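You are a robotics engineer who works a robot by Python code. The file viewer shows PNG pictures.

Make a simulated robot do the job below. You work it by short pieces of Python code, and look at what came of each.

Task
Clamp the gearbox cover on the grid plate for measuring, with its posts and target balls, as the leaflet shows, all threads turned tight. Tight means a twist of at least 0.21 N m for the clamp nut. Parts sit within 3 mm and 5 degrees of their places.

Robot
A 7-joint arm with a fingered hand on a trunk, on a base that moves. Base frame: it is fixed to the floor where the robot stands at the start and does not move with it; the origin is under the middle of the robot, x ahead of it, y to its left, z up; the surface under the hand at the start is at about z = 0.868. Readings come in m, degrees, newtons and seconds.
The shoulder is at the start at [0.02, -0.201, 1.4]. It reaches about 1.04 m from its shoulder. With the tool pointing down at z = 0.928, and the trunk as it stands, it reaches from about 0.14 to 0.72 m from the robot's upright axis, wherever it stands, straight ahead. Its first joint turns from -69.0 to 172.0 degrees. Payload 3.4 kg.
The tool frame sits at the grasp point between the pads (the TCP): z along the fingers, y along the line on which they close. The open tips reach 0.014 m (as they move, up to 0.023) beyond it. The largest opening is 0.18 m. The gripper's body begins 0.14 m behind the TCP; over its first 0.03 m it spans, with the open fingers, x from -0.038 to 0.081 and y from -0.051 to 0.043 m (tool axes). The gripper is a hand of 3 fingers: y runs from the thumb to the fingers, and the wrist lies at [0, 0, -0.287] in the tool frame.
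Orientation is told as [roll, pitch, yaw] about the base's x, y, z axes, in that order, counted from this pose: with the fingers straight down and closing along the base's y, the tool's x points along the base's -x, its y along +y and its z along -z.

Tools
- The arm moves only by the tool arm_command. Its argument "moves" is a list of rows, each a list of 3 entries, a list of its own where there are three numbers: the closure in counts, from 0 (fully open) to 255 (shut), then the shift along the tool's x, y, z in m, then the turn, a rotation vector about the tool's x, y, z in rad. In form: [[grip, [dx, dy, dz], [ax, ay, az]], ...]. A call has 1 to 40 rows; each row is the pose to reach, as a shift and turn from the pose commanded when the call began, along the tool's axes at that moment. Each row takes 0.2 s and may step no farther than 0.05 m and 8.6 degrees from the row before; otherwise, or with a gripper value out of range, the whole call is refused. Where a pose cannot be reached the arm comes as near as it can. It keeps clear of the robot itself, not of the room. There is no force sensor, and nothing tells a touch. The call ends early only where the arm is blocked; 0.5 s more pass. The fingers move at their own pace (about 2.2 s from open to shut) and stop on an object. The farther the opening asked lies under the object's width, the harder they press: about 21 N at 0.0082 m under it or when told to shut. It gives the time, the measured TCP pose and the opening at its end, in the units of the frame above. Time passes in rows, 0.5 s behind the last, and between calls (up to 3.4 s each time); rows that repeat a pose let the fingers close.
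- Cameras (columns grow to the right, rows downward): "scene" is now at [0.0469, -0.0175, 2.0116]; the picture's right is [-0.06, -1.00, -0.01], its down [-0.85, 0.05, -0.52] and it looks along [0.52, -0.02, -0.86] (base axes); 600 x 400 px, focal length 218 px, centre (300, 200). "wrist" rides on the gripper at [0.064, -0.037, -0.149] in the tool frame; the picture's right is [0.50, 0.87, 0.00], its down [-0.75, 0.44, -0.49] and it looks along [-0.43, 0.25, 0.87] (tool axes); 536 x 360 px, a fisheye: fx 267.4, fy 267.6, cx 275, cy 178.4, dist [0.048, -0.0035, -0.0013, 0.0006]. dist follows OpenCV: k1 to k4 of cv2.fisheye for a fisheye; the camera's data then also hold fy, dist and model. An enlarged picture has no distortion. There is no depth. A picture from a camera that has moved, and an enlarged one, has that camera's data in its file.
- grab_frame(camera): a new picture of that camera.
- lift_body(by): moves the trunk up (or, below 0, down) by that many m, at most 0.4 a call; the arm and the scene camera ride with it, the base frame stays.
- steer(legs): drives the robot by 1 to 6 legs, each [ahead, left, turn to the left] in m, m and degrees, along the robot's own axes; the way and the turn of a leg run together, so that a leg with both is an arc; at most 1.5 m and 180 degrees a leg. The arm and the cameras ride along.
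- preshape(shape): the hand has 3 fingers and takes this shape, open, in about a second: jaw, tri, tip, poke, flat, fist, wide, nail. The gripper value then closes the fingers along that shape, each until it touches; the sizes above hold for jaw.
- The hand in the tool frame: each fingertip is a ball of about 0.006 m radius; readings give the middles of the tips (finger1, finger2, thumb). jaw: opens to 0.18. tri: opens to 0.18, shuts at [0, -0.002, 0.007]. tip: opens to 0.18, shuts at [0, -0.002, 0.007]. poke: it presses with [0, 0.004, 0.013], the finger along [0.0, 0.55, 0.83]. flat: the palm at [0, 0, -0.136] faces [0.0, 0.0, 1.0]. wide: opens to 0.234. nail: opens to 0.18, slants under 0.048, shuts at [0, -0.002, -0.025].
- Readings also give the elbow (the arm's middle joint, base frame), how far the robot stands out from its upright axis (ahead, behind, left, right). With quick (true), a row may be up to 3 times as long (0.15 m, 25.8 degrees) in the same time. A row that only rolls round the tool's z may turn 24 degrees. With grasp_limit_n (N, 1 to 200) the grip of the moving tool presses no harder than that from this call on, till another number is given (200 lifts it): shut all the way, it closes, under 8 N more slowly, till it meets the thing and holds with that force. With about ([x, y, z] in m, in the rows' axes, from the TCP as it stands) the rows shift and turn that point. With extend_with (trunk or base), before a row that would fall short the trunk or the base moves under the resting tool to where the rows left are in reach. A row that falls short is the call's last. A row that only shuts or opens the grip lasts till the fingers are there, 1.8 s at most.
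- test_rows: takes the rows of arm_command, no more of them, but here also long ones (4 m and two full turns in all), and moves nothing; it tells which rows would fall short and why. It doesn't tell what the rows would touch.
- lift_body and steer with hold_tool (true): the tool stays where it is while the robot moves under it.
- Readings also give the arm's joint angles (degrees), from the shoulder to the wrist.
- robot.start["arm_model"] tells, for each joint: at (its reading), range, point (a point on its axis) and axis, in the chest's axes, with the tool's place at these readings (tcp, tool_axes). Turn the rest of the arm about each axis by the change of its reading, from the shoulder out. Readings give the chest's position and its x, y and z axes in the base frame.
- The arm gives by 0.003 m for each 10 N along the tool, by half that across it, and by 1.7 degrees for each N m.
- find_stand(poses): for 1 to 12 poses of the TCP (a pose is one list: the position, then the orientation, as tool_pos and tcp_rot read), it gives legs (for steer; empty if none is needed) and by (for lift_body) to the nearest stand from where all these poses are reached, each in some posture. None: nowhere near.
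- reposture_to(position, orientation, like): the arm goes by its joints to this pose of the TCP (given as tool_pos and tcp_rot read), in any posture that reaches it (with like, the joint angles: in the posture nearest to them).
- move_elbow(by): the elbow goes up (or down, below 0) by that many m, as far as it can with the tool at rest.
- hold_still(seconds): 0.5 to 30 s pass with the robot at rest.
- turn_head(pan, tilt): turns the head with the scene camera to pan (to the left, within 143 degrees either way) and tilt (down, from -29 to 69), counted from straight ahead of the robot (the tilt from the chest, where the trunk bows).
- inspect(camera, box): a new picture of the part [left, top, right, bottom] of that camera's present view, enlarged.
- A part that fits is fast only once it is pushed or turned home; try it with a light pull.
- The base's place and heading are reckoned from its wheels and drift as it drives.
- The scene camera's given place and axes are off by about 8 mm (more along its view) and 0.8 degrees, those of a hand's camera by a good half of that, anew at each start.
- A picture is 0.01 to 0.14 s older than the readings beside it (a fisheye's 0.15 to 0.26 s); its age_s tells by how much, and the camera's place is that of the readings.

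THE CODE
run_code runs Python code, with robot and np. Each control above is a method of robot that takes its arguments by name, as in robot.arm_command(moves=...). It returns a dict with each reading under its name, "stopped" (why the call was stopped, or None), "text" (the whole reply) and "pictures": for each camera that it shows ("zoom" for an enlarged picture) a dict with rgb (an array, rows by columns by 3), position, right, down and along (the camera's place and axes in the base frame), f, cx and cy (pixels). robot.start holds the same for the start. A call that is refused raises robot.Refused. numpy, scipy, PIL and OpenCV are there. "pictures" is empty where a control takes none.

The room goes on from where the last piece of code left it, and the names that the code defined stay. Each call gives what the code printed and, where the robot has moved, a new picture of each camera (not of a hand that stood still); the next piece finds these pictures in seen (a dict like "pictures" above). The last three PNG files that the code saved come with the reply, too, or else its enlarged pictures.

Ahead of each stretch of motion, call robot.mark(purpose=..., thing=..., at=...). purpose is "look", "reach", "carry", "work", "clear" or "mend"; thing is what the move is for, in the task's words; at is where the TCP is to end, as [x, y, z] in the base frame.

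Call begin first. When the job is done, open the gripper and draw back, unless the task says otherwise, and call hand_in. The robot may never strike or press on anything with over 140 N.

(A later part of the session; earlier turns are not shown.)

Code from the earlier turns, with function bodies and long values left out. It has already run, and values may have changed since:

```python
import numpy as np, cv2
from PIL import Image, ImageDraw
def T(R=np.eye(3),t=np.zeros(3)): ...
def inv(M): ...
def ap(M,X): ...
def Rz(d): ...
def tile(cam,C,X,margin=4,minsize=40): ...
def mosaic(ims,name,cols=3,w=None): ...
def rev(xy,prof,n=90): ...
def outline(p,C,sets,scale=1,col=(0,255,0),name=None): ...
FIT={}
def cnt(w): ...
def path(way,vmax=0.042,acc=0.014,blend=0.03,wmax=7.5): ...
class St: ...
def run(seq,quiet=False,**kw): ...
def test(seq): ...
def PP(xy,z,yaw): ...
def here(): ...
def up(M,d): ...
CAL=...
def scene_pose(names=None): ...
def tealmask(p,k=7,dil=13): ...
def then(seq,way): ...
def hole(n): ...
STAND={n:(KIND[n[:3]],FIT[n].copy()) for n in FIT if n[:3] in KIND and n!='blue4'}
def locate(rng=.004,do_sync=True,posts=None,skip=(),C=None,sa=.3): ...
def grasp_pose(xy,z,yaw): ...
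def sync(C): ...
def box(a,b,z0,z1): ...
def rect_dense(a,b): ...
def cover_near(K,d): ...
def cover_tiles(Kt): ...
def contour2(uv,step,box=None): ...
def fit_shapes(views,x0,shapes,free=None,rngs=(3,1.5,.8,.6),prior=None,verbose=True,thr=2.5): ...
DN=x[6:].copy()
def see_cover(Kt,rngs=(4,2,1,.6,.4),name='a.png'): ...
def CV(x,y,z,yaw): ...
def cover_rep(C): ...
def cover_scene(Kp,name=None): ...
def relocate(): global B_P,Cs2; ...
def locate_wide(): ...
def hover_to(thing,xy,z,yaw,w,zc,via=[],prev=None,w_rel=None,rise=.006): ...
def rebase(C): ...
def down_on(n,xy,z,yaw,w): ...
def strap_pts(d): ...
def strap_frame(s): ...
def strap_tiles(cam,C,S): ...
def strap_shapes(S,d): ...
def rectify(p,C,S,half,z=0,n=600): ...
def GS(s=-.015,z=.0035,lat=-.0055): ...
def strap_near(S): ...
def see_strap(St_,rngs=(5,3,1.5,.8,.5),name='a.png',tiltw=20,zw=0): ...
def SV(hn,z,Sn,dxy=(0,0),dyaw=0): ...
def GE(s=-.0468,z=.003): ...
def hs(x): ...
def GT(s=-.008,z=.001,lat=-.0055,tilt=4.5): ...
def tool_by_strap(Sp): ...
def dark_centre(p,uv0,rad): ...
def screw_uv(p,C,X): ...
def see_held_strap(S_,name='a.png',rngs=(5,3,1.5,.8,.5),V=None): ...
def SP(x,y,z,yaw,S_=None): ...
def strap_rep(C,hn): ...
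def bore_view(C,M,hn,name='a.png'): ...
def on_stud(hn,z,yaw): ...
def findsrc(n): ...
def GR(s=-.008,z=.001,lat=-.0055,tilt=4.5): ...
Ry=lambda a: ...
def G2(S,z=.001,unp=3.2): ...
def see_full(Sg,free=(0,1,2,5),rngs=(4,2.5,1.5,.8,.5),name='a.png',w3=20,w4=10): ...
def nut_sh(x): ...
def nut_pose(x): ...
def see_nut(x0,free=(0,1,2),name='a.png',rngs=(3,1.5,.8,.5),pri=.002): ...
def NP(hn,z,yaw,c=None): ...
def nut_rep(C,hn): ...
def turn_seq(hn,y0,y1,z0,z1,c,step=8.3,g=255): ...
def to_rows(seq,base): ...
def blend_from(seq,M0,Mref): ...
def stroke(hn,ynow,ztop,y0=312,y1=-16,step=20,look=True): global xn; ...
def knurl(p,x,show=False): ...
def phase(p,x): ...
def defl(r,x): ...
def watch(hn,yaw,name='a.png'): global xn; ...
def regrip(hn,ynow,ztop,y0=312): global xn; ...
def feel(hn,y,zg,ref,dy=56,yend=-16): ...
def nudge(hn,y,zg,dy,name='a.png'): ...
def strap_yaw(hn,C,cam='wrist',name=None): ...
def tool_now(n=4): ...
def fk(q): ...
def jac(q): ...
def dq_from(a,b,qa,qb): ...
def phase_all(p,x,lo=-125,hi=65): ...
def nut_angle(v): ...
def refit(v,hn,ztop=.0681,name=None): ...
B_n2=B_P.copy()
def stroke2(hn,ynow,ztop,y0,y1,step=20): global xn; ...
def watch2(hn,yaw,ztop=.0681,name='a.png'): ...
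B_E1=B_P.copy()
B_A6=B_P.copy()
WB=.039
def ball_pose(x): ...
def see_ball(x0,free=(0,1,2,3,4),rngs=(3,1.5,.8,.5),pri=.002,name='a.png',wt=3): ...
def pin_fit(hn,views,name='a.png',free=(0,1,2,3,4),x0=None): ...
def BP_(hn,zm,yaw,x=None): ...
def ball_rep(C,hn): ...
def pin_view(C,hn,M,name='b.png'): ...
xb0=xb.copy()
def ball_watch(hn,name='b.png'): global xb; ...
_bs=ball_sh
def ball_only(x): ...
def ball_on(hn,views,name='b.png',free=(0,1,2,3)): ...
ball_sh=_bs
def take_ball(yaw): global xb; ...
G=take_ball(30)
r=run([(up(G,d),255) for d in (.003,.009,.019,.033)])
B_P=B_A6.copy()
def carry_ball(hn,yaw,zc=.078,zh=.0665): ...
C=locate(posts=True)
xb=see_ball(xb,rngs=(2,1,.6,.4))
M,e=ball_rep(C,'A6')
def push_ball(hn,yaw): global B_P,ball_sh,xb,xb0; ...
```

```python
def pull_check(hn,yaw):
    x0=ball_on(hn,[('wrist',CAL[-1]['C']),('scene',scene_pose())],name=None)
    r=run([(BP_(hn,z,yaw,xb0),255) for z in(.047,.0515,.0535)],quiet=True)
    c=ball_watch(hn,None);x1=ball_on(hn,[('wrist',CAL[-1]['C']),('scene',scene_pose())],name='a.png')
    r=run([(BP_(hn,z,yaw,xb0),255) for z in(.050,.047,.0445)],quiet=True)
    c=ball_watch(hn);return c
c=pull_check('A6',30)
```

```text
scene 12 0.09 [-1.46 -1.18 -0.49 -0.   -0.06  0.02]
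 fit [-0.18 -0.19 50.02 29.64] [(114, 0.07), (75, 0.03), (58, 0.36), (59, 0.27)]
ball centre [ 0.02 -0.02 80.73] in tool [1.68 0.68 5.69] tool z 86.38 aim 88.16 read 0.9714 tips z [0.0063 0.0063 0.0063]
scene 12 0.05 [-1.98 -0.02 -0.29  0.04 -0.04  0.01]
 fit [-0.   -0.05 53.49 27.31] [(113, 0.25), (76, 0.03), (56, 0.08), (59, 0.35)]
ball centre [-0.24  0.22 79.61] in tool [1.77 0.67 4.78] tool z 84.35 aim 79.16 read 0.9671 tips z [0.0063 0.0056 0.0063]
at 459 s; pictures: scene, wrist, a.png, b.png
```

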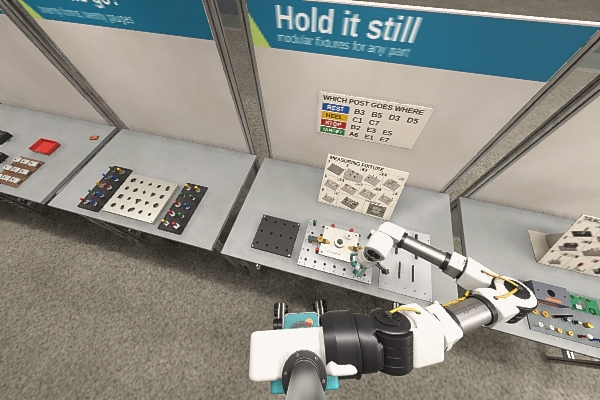

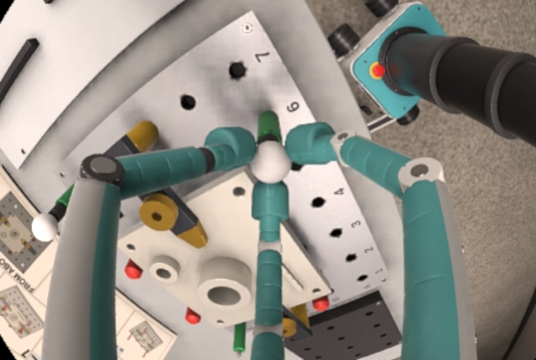

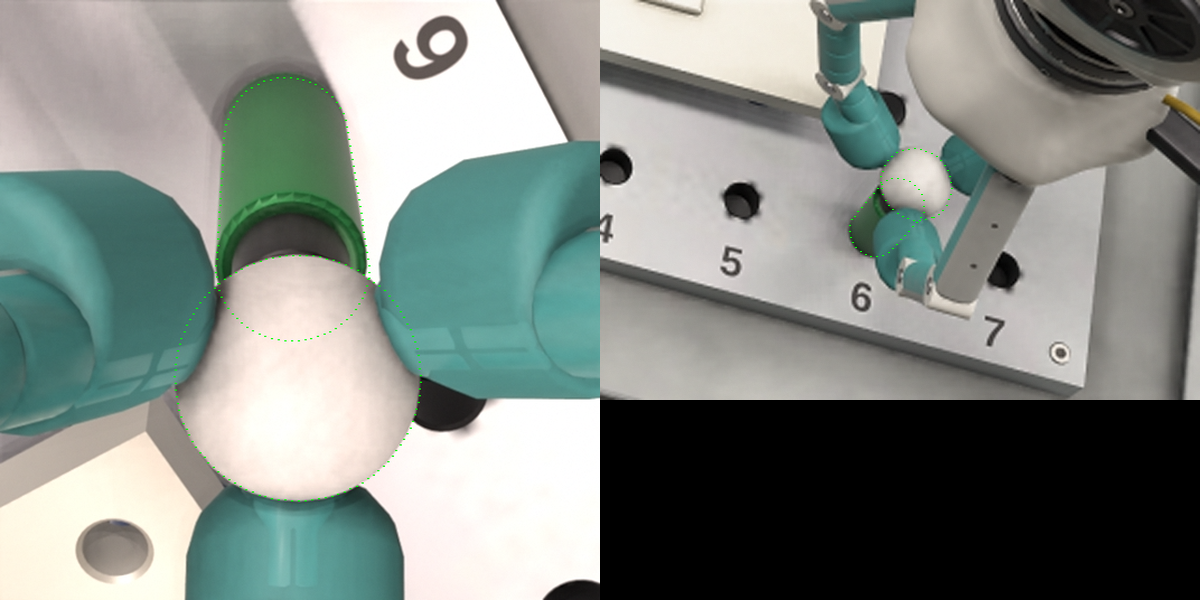

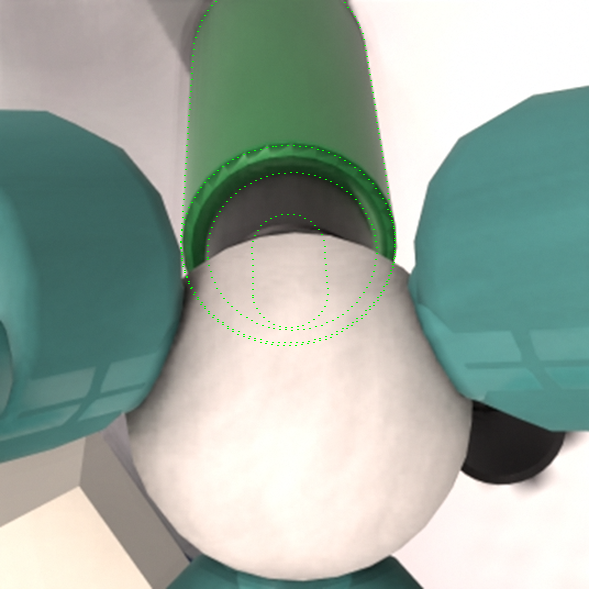

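```python
b3=FIT['ball3'][:3].copy()
s=[(up(St.cmd,.0045),255),(up(St.cmd,.0045),cnt(WB))];M0_=s[-1][0]
robot.mark(purpose='clear',thing='target ball',at=up(M0_,.03)[:3,3].tolist())
B_A6b=B_P.copy();B_P=B_n2.copy()
seq=then(s,[(up(M0_,.016),cnt(WB),.016,0),(up(M0_,.036),cnt(WB),None,.012),(grasp_pose(b3[:2],.08,30),cnt(WB),None,.02),(grasp_pose(b3[:2],.045,30),cnt(WB),.02)])
t=test(seq);assert 'every row' in t['text']
run(seq[:2],quiet=True)
robot.mark(purpose='reach',thing='target ball',at=grasp_pose(b3[:2],.014,30)[:3,3].tolist())
r=run(seq[2:]);print(r['fingertips'])
ball_sh=_bs
Mt=inv(B_P)@St.cmd
xb=see_ball([*ap(inv(Mt),b3),0,0],rngs=(6,4,2.5,1.5,.8,.5),pri=.003);print(ap(Mt,xb[:3])*1e3)
ball_on('A6',[('scene',scene_pose())],free=(2,3))
```

```text
17 rows: every row is in reach
fingertips at the last pose, as now bent (base frame): [[0.24, -0.576, 0.922], [0.265, -0.566, 0.923], [0.263, -0.592, 0.923]]
t 463.7 rows 15 pos [0.2543, -0.5784, 0.9292] rot [0.2, 0.4, 25.3] grip 0.0401 err(tool mm,deg) [ 3.92  0.35 -3.38 -0.2   0.4   0.15] q [39.9, 117.5, -99.2, 102.3, -71.6, 33.9, 51.8]
[[0.0224, 0.013, 0.0071], [-0.0218, 0.013, 0.008], [-0.0002, -0.0257, 0.0062]]
 fit [-1.53 -1.73 37.15  3.11 -3.96] [(147, 0.03), (32, 0.01)]
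ball in tool [-1.53 -1.73 37.15] tilt [ 0.2 -0.2] mouth [-1.65 -1.81 65.85]
[-142.2554 -481.629     7.848 ]
scene 15 0.1 [-3.23 -0.65 -0.26  0.02 -0.03  0.02]
 fit [ 0.    0.   51.85 26.66] [(96, 0.14), (149, 0.31)]
at 464 s; pictures: scene, wrist, a.png, b.png
```

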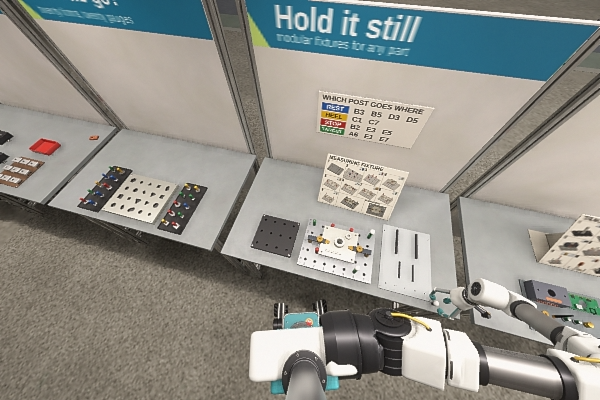

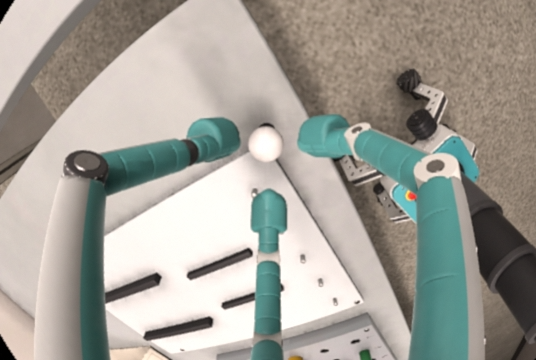

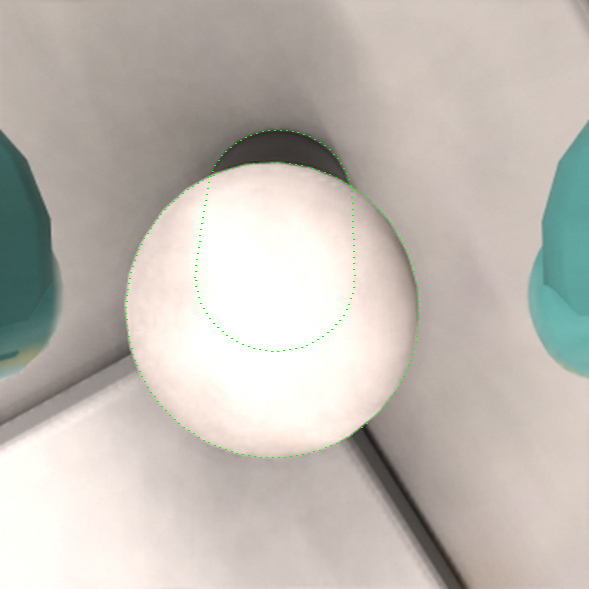

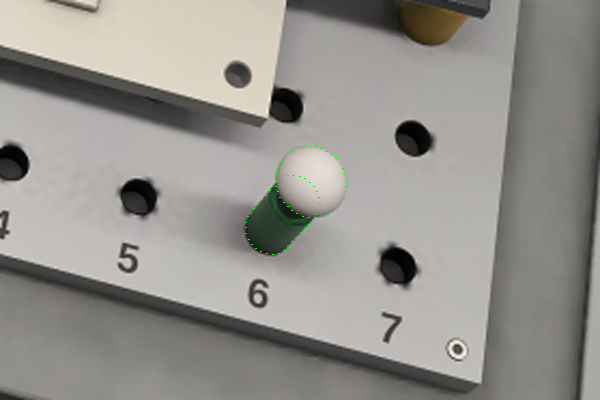

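```python
G=take_ball(30)
robot.mark(purpose='carry',thing='target ball',at=PP(hole('E1'),.082,80)[:3,3].tolist())
r=run([(up(G,d),255) for d in (.003,.009,.019,.033)]);print(r['fingertips'])
xb=see_ball([.001,.001,.005,0,0],rngs=(4,2,1,.5),pri=.003)
```

```text
t 465.8 rows 5 pos [0.2594, -0.5795, 0.8986] rot [0.2, 0.3, 25.4] grip 0.0401 err(tool mm,deg) [ 1.62 -1.11 -3.13 -0.2   0.3   0.05] q [39.4, 113.5, -101.3, 99.6, -71.6, 30.9, 52.3]
 fit [ 0.27  0.67  7.67  2.84 -4.83] [(144, 0.02), (38, 0.01)]
ball in tool [0.27 0.67 7.67] tilt [ 0.2 -0.3] mouth [ 0.13  0.59 36.37]
t 467.2 rows 1 pos [0.2594, -0.5793, 0.8987] rot [0.2, 0.2, 25.4] grip 0.0226 err(tool mm,deg) [ 1.54 -0.93 -3.23 -0.2   0.2   0.05] q [39.4, 113.5, -101.3, 99.6, -71.6, 31.0, 52.3]
[[0.0129, 0.0086, 0.0064], [-0.0144, 0.0081, 0.0069], [0.0002, -0.0151, 0.0061]]
t 468.7 rows 4 pos [0.2592, -0.579, 0.9324] rot [0.2, 0.5, 25.5] grip 0.0234 err(tool mm,deg) [ 1.59 -0.58 -3.93 -0.2   0.5  -0.05] q [40.1, 117.9, -98.3, 102.4, -71.7, 35.0, 52.0]
[[0.0127, 0.0083, 0.0067], [-0.0133, 0.0083, 0.0062], [0.0002, -0.0151, 0.0061]]
 fit [ 0.71  0.28  7.52 42.53 16.54] [(61, 0.02), (37, 0.02)]
ball in tool [0.71 0.28 7.52] tilt [2.4 0.9] mouth [ 1.19 -0.94 36.19]
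at 469 s; pictures: scene, wrist, b.png, a.png
```

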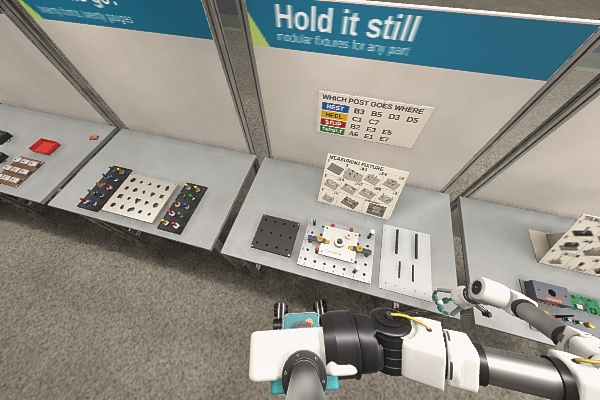

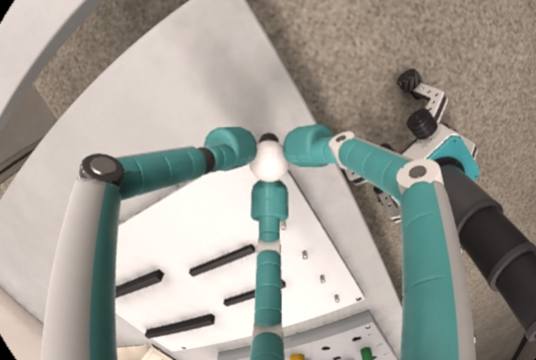

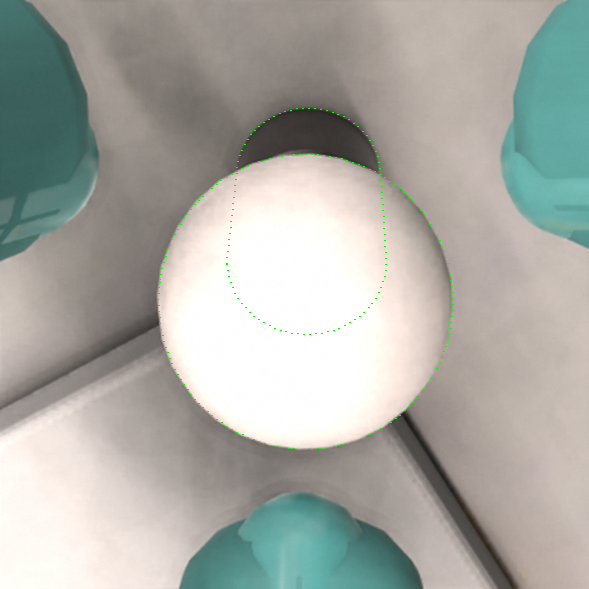

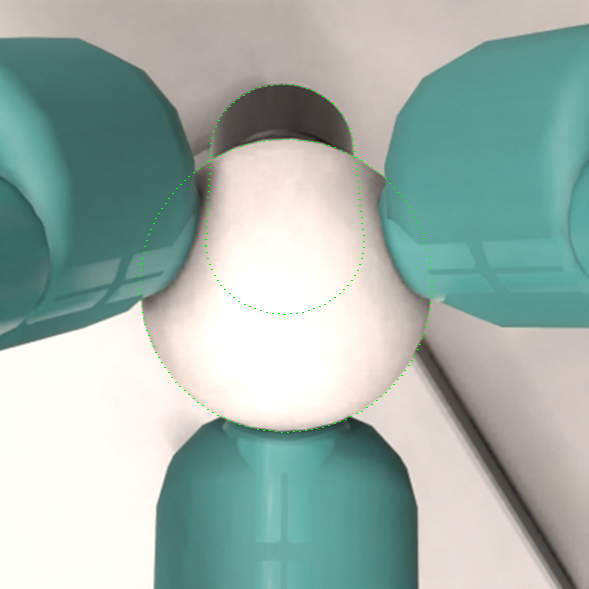

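```python
x_prev=xb.copy();xb=see_ball(xb,rngs=(2,1,.5),pri=.003,name=None)
assert xb[2]-x_prev[2]<.0004
B_P=B_E1.copy()
carry_ball('E1',80,zc=.088)
C=locate(posts=True);xb=see_ball(xb,rngs=(2,1,.6,.4));M,e=ball_rep(C,'E1');pin_view(C,'E1',M)
```

```text
fit [ 0.76  0.3   7.39 42.7  16.72] [(60, 0.03), (38, 0.02)]
ball in tool [0.76 0.3  7.39] tilt [2.4 1. ] mouth [ 1.24 -0.92 36.06]
25 rows: every row is in reach
fingertips at the last pose, as now bent (base frame): [[0.541, 0.02, 0.98], [0.547, 0.045, 0.981], [0.566, 0.027, 0.98]]
t 475.0 rows 25 pos [0.5516, 0.0289, 0.9855] rot [2.6, -0.8, 75.1] grip 0.0224 err(tool mm,deg) [ 3.79  0.04  0.09 -0.15  0.14  0.33] q [58.2, 31.3, -58.5, 82.8, -116.2, 98.8, 71.1]
[[0.0125, 0.0088, 0.0055], [-0.013, 0.0067, 0.0063], [0.0002, -0.0151, 0.0061]]
10 of 10 marks  worst 0.13 | tool in plate [100.49 150.77 103.47] [ 2.51 -0.84 79.61] aim was off by [-0.23  0.25  0.89]
 fit [ 0.86 -0.72  8.8  41.9   6.5 ] [(48, 0.02), (40, 0.03)]
ball in tool [ 0.86 -0.72  8.8 ] tilt [2.4 0.4] mouth [ 1.05 -1.92 37.48]
socket mouth vs post [ 0.68  0.22 65.93] ball [ 0.69 -0.01 94.63] lean [ 0.  -0.5]
at 475 s; pictures: scene, wrist, a.png, b.png
```

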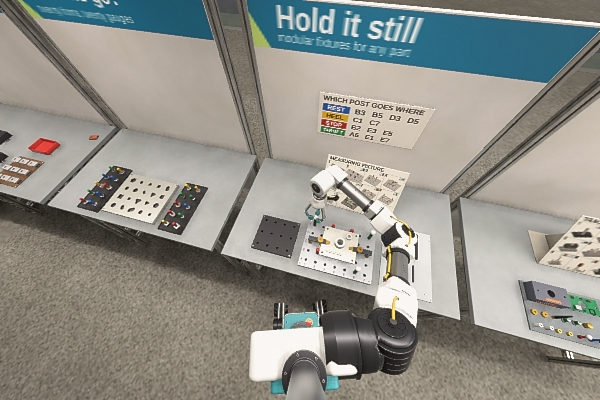

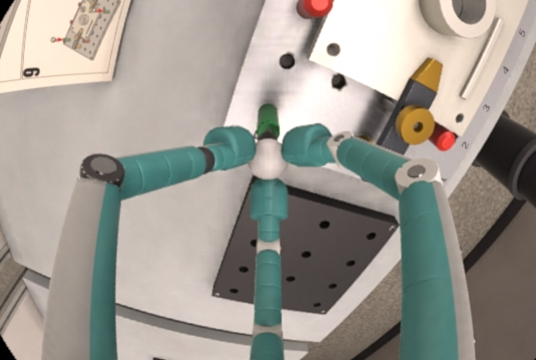

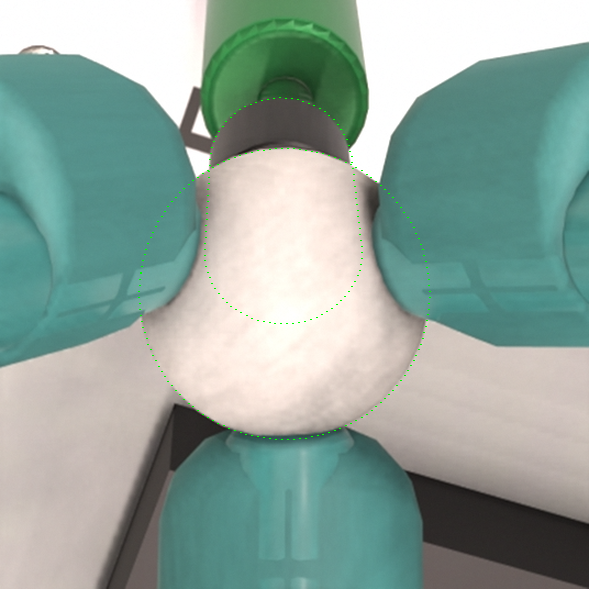

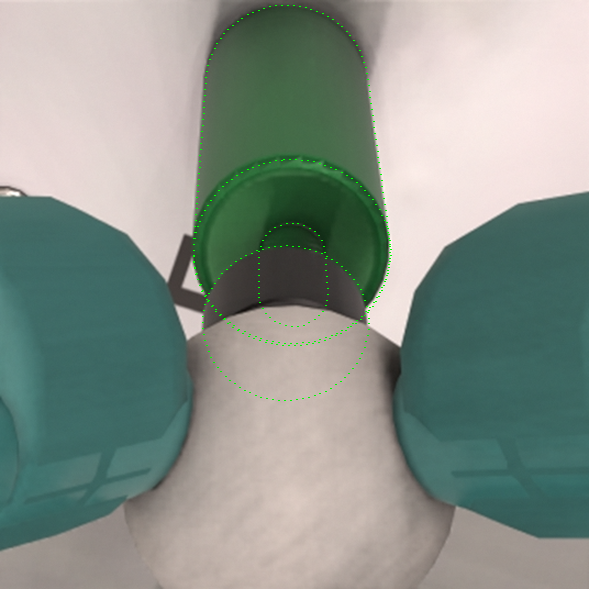

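```python
c=push_ball('E1',80)
```

```text
10 of 10 marks  worst 0.19 | tool in plate [ 99.9  151.3  101.92] [ 2.43 -0.42 79.61] aim [ 99.79 150.85 101.03]
 fit [ 0.89 -0.72  8.74 42.75  6.1 ] [(50, 0.03), (40, 0.03)]
ball in tool [ 0.89 -0.72  8.74] tilt [2.4 0.3] mouth [ 1.06 -1.94 37.42]
socket mouth vs post [ 0.11  0.46 64.44] ball [ 0.09  0.43 93.14] lean [-0.  -0.1]
ball centre [ 0.71 -0.3  80.38] in tool [ 0.91 -0.64  8.72] tool z 89.13 aim 85.97 read 0.9727 tips z [0.0055 0.0063 0.0061]
ball centre [ 0.68  0.07 79.87] in tool [ 0.99 -0.61  8.15] tool z 88.05 aim 79.47 read 0.9714 tips z [0.0061 0.0063 0.0061]
at 478 s; pictures: scene, wrist, a.png, b.png
```

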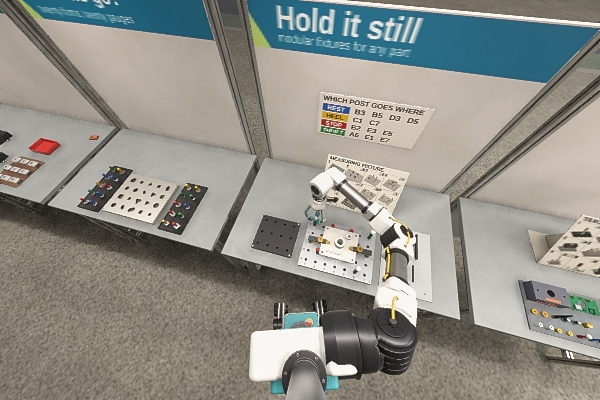

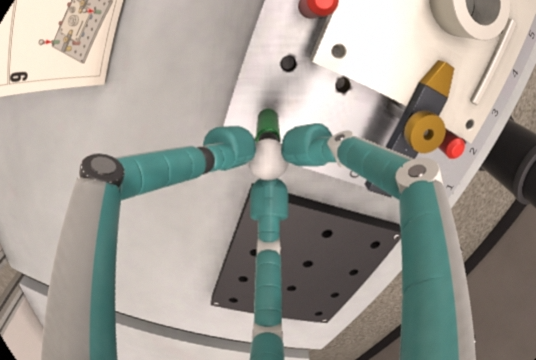

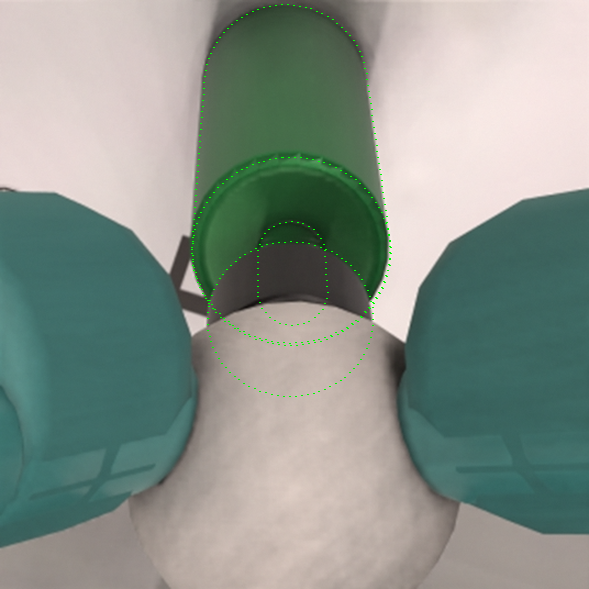

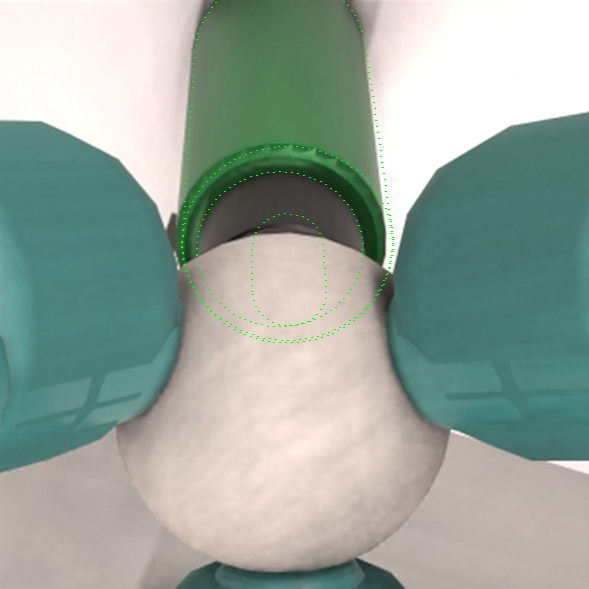

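```python
B_P=B_P@T(t=[-.0005,0,0])
c=pull_check('E1',80)
```

```text
scene 15 0.1 [-1.8  -1.64 -1.25 -0.01 -0.06  0.02]
 fit [ 0.37  0.29 51.87 27.09] [(116, 0.2), (54, 0.06), (86, 0.3), (37, 0.1)]
ball centre [-0.38 -0.27 80.14] in tool [ 1.01 -0.9   8.83] tool z 89.0 aim 90.97 read 0.972 tips z [0.0052 0.0063 0.0061]
scene 15 0.13 [-1.82 -0.96 -1.77  0.02 -0.05  0.02]
 fit [-0.35  0.01 51.36 28.02] [(112, 0.14), (47, 0.04), (84, 0.21), (39, 0.19)]
ball centre [-0.08  0.07 79.62] in tool [ 0.9  -0.72  8.92] tool z 88.57 aim 81.97 read 0.9704 tips z [0.0059 0.0063 0.0061]
at 480 s; pictures: scene, wrist, a.png, b.png
```

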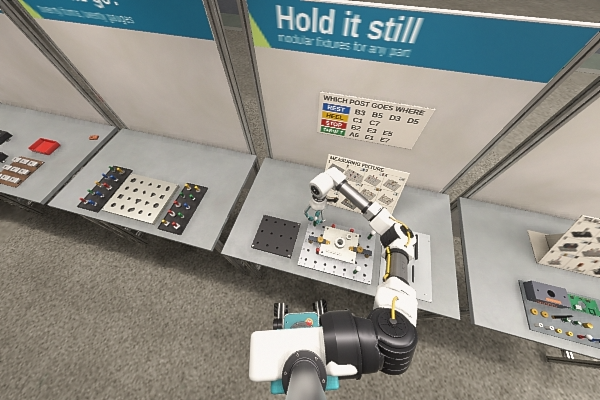

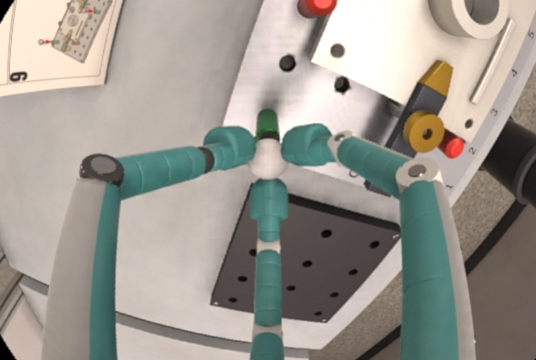

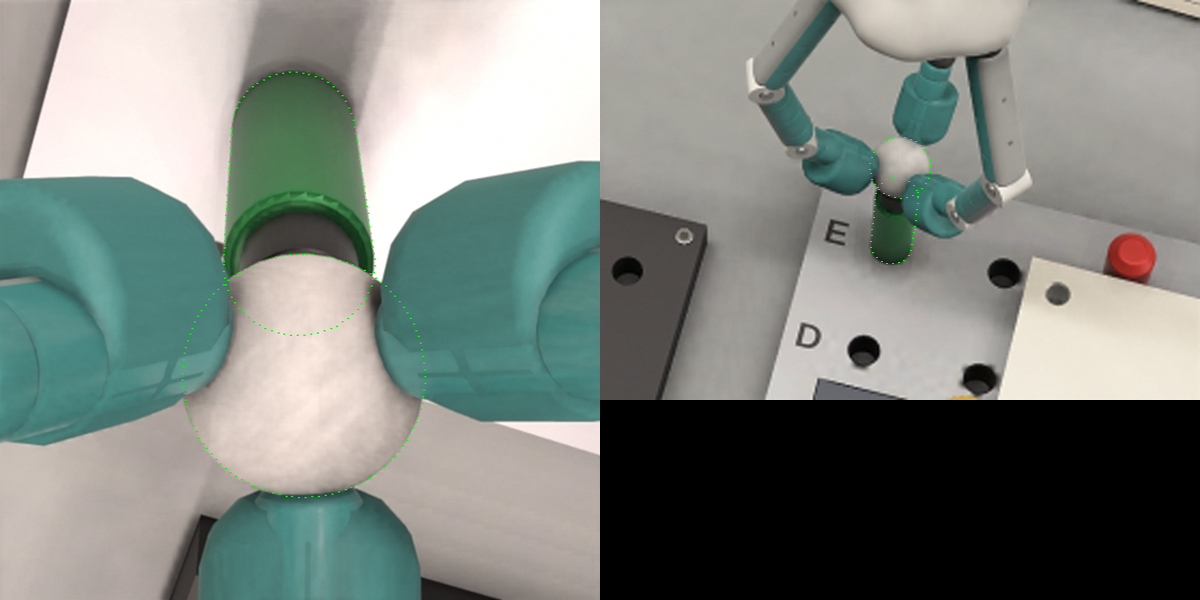

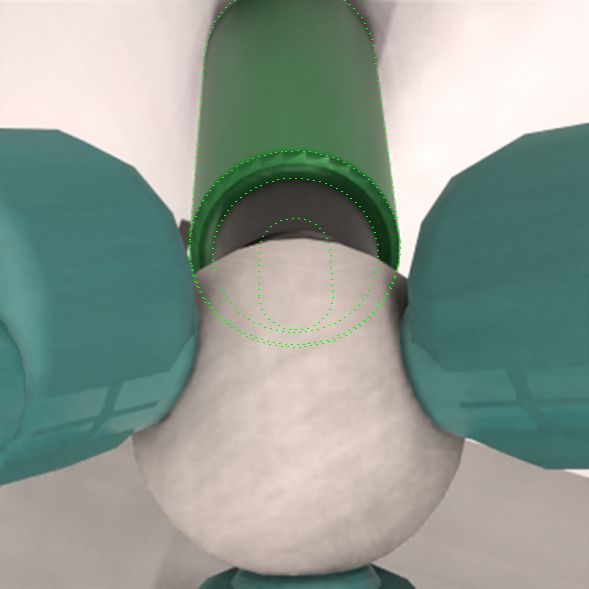

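```python
s=[(up(St.cmd,.006),255),(up(St.cmd,.006),cnt(WB+.004))];M0_=s[-1][0]
F=PP([.0,-.33],.19,80)
robot.mark(purpose='clear',thing='target ball',at=F[:3,3].tolist())
seq=then(s,[(up(M0_,.018),cnt(WB+.004),.018,0),(up(M0_,.075),cnt(.06),None,.04),(F,cnt(.08),None)])
t=test(seq);assert 'every row' in t['text']
r=run(seq)
Cs=scene_pose()
Image.fromarray(robot.inspect(camera='scene',box=[290,212,385,288])['pictures']['zoom']['rgb']).resize((1200,800),Image.LANCZOS).save('c.png')
xs=[ball_on(n,[('scene',Cs)],free=(2,3),name=None) for n in('A6','E1','E7')]
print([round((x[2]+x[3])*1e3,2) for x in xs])
for n in('C2','C6'): strap_yaw(n,Cs,'scene')
print(findsrc('see_cover'));print(findsrc('cover_rep'))
```

```text
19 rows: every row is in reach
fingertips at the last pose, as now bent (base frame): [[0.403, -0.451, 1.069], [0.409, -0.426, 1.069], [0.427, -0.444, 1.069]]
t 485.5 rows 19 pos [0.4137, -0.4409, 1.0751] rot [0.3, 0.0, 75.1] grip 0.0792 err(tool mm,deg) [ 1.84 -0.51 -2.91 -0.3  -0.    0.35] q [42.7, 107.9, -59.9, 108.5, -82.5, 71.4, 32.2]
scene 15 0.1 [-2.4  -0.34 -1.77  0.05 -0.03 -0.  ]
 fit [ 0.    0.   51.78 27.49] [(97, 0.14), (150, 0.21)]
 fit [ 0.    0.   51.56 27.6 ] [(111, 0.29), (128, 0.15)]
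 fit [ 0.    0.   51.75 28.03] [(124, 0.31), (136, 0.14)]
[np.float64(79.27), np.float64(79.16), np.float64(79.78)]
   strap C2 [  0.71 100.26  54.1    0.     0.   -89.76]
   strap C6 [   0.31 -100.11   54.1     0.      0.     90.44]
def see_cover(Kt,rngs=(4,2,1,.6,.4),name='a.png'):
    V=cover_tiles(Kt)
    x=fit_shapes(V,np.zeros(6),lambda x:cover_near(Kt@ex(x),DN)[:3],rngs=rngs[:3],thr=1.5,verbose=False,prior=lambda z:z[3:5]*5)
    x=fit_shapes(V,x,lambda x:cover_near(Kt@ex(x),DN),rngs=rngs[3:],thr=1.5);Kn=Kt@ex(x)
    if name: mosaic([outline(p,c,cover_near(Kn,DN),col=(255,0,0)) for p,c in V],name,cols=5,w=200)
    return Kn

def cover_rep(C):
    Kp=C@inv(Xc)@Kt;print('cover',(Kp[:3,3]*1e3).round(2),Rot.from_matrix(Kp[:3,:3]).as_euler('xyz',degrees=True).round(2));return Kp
at 485 s; pictures: scene, wrist, c.png
```

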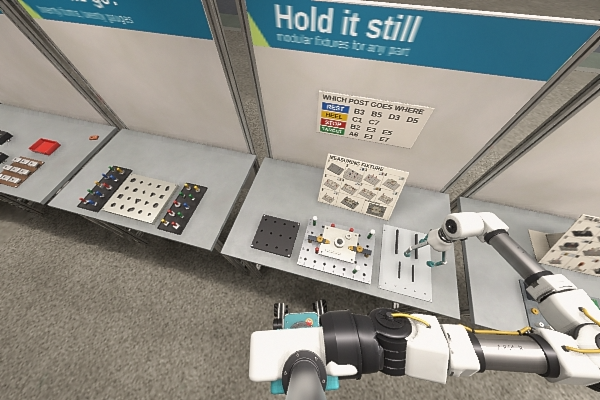

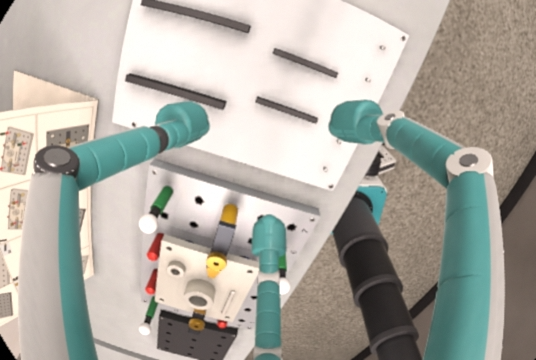

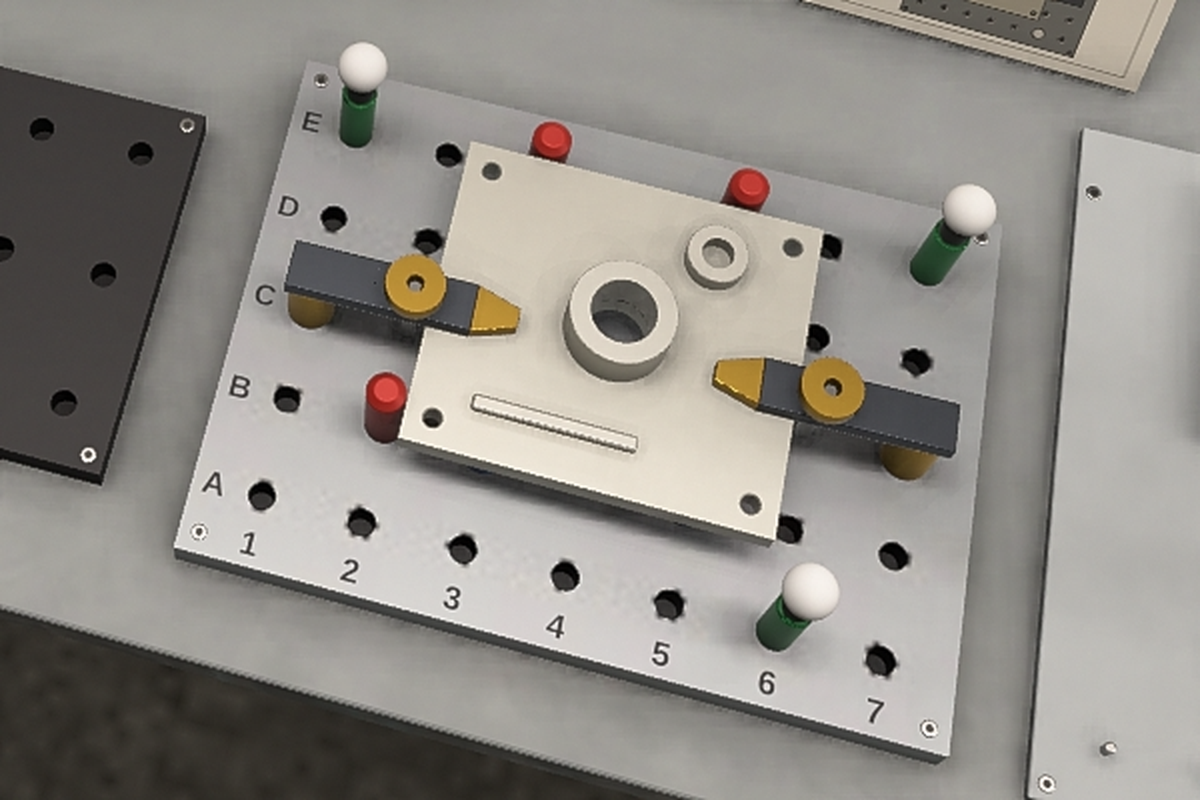

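```python
C=locate(do_sync=False)
def cov_sh(x):
    M=T(Rz(np.degrees(x[2])),[x[0],x[1],0]);return [(ap(M,np.array([[a,b,z] for a in(-.0795,.0795) for b in(-.0895,.0895) for z in(.030+x[3],.044+x[3])])),'col'),(ap(M,rev([0,0],[(.026,.044+x[3]),(.026,.072+x[3])],60)),'col')]
Xq=rev([.01,0],[(.125,.03),(.125,.07)],12)
V=[(tile('scene',Cs,Xq,margin=0),Cs)]+([(tealmask(tile('wrist',C,Xq,margin=0)),C)] if C is not None else [])
x=fit_shapes(V,[.0103,.0003,0,0],lambda x:cov_sh(x)[:1],rngs=(3,1.5,.8),thr=1.5);print('cover',(x[:2]*1e3).round(2),np.degrees(x[2]).round(2),'dz',round(x[3]*1e3,2))
mosaic([outline(p,c,cov_sh(x),col=(255,0,0)) for p,c in V],'a.png',cols=2,w=620)
for n in('C2','C6'):
    h=hole(n);p=tile('scene',Cs,rev(h[:2],[(.02,.05),(.02,.07)],12),minsize=30)
    fit_shapes([(p,Cs)],[*h[:2],.0146,.058,.068],nut_sh,free=[2,3,4],rngs=(1.5,.8,.5))
for n,k in[('B2','red'),('E3','red'),('E5','red'),('C1','yellow'),('C7','yellow')]: pass
Image.fromarray(robot.inspect(camera='scene',box=[312,85,442,155])['pictures']['zoom']['rgb']).save('b.png')
Image.fromarray(robot.inspect(camera='scene',box=[335,185,405,225])['pictures']['zoom']['rgb']).resize((1200,686),Image.LANCZOS).save('c.png')
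```

```text
only 1 landmarks
 fit [ 10.07   1.18 -12.85   0.18] [(646, 0.06)]
cover [10.07  1.18] -0.74 dz 0.18
 fit [  0.   100.    14.89  58.89  67.24] [(164, 0.14)]
 fit [   0.   -100.     14.8    58.94   67.31] [(171, 0.14)]
at 485 s; pictures: a.png, b.png, c.png
```

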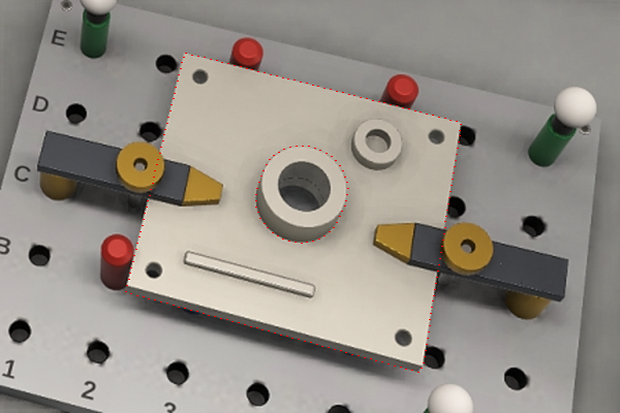

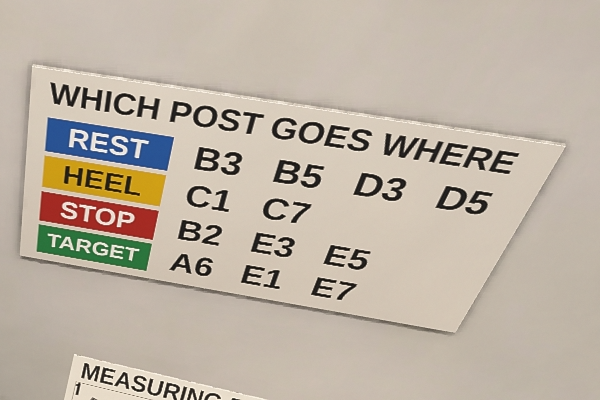

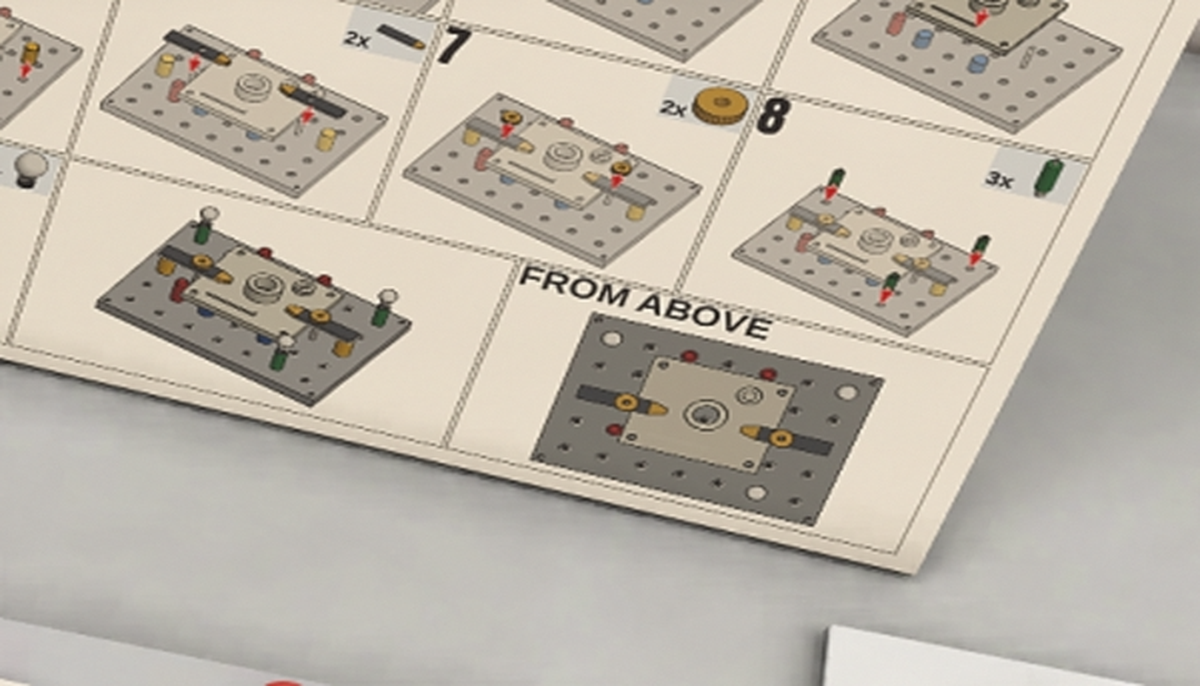

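```python
print(findsrc('cover_near'),DN)
def cov2(x):
    M=T(Rz(np.degrees(x[2])),[x[0],x[1],0]);a0,b0=x[3],x[4]
    out=[(ap(M,np.array([[a,b,z] for a in(-a0,a0) for b in(-b0,b0) for z in(.030,.044)])),'col')]
    return out
V=[(tile('scene',Cs,rev(c_,[(.045,.03),(.045,.05)],12),margin=0),Cs) for c_ in([-.06,.08],[-.06,-.08],[.08,.08],[.08,-.08],[-.07,0],[.09,0])]
x=fit_shapes(V,[.0103,.0003,0,.0795,.0895],cov2,rngs=(3,1.5,.8),thr=1.5);print('cover',(x[:2]*1e3).round(2),np.degrees(x[2]).round(2),x[3:]*1e3)
ims=[outline(p,c,cov2(x),col=(255,0,0)) for p,c in V]
mosaic(ims,'a.png',cols=3,w=420)
for n in('B2','E3','E5'):
    x0=STAND[n][1];p=tile('scene',Cs,rev(x0[:2],[(.014,0),(.014,.055)],12),minsize=30)
    top=lambda x:[(rev(x[:2],[(.0098,.046),(.0098,.0476),(.006,.0514)],48),'red')]
    fit_shapes([(p,Cs)],x0[:2],top,rngs=(1.5,.8,.5))
```

```text
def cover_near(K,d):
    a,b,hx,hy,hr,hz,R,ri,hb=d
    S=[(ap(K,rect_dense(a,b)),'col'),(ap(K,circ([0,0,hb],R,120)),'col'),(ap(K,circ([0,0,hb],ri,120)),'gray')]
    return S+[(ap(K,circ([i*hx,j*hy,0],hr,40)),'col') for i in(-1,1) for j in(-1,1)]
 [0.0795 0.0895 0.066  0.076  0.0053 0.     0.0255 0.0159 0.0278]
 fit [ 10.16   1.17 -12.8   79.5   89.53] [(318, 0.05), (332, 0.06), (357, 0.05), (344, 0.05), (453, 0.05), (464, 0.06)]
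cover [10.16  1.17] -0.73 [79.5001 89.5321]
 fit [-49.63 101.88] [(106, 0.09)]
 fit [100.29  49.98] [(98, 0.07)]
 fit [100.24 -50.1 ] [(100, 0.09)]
at 485 s; pictures: a.png
```

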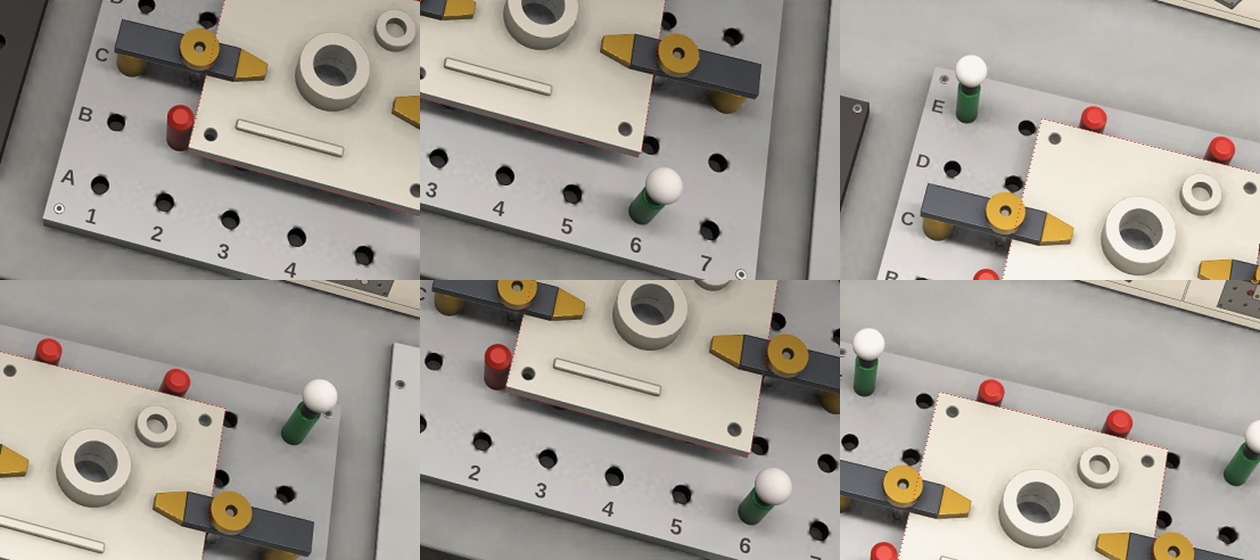

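Request:
hand_in()

```text
Handed in.
```

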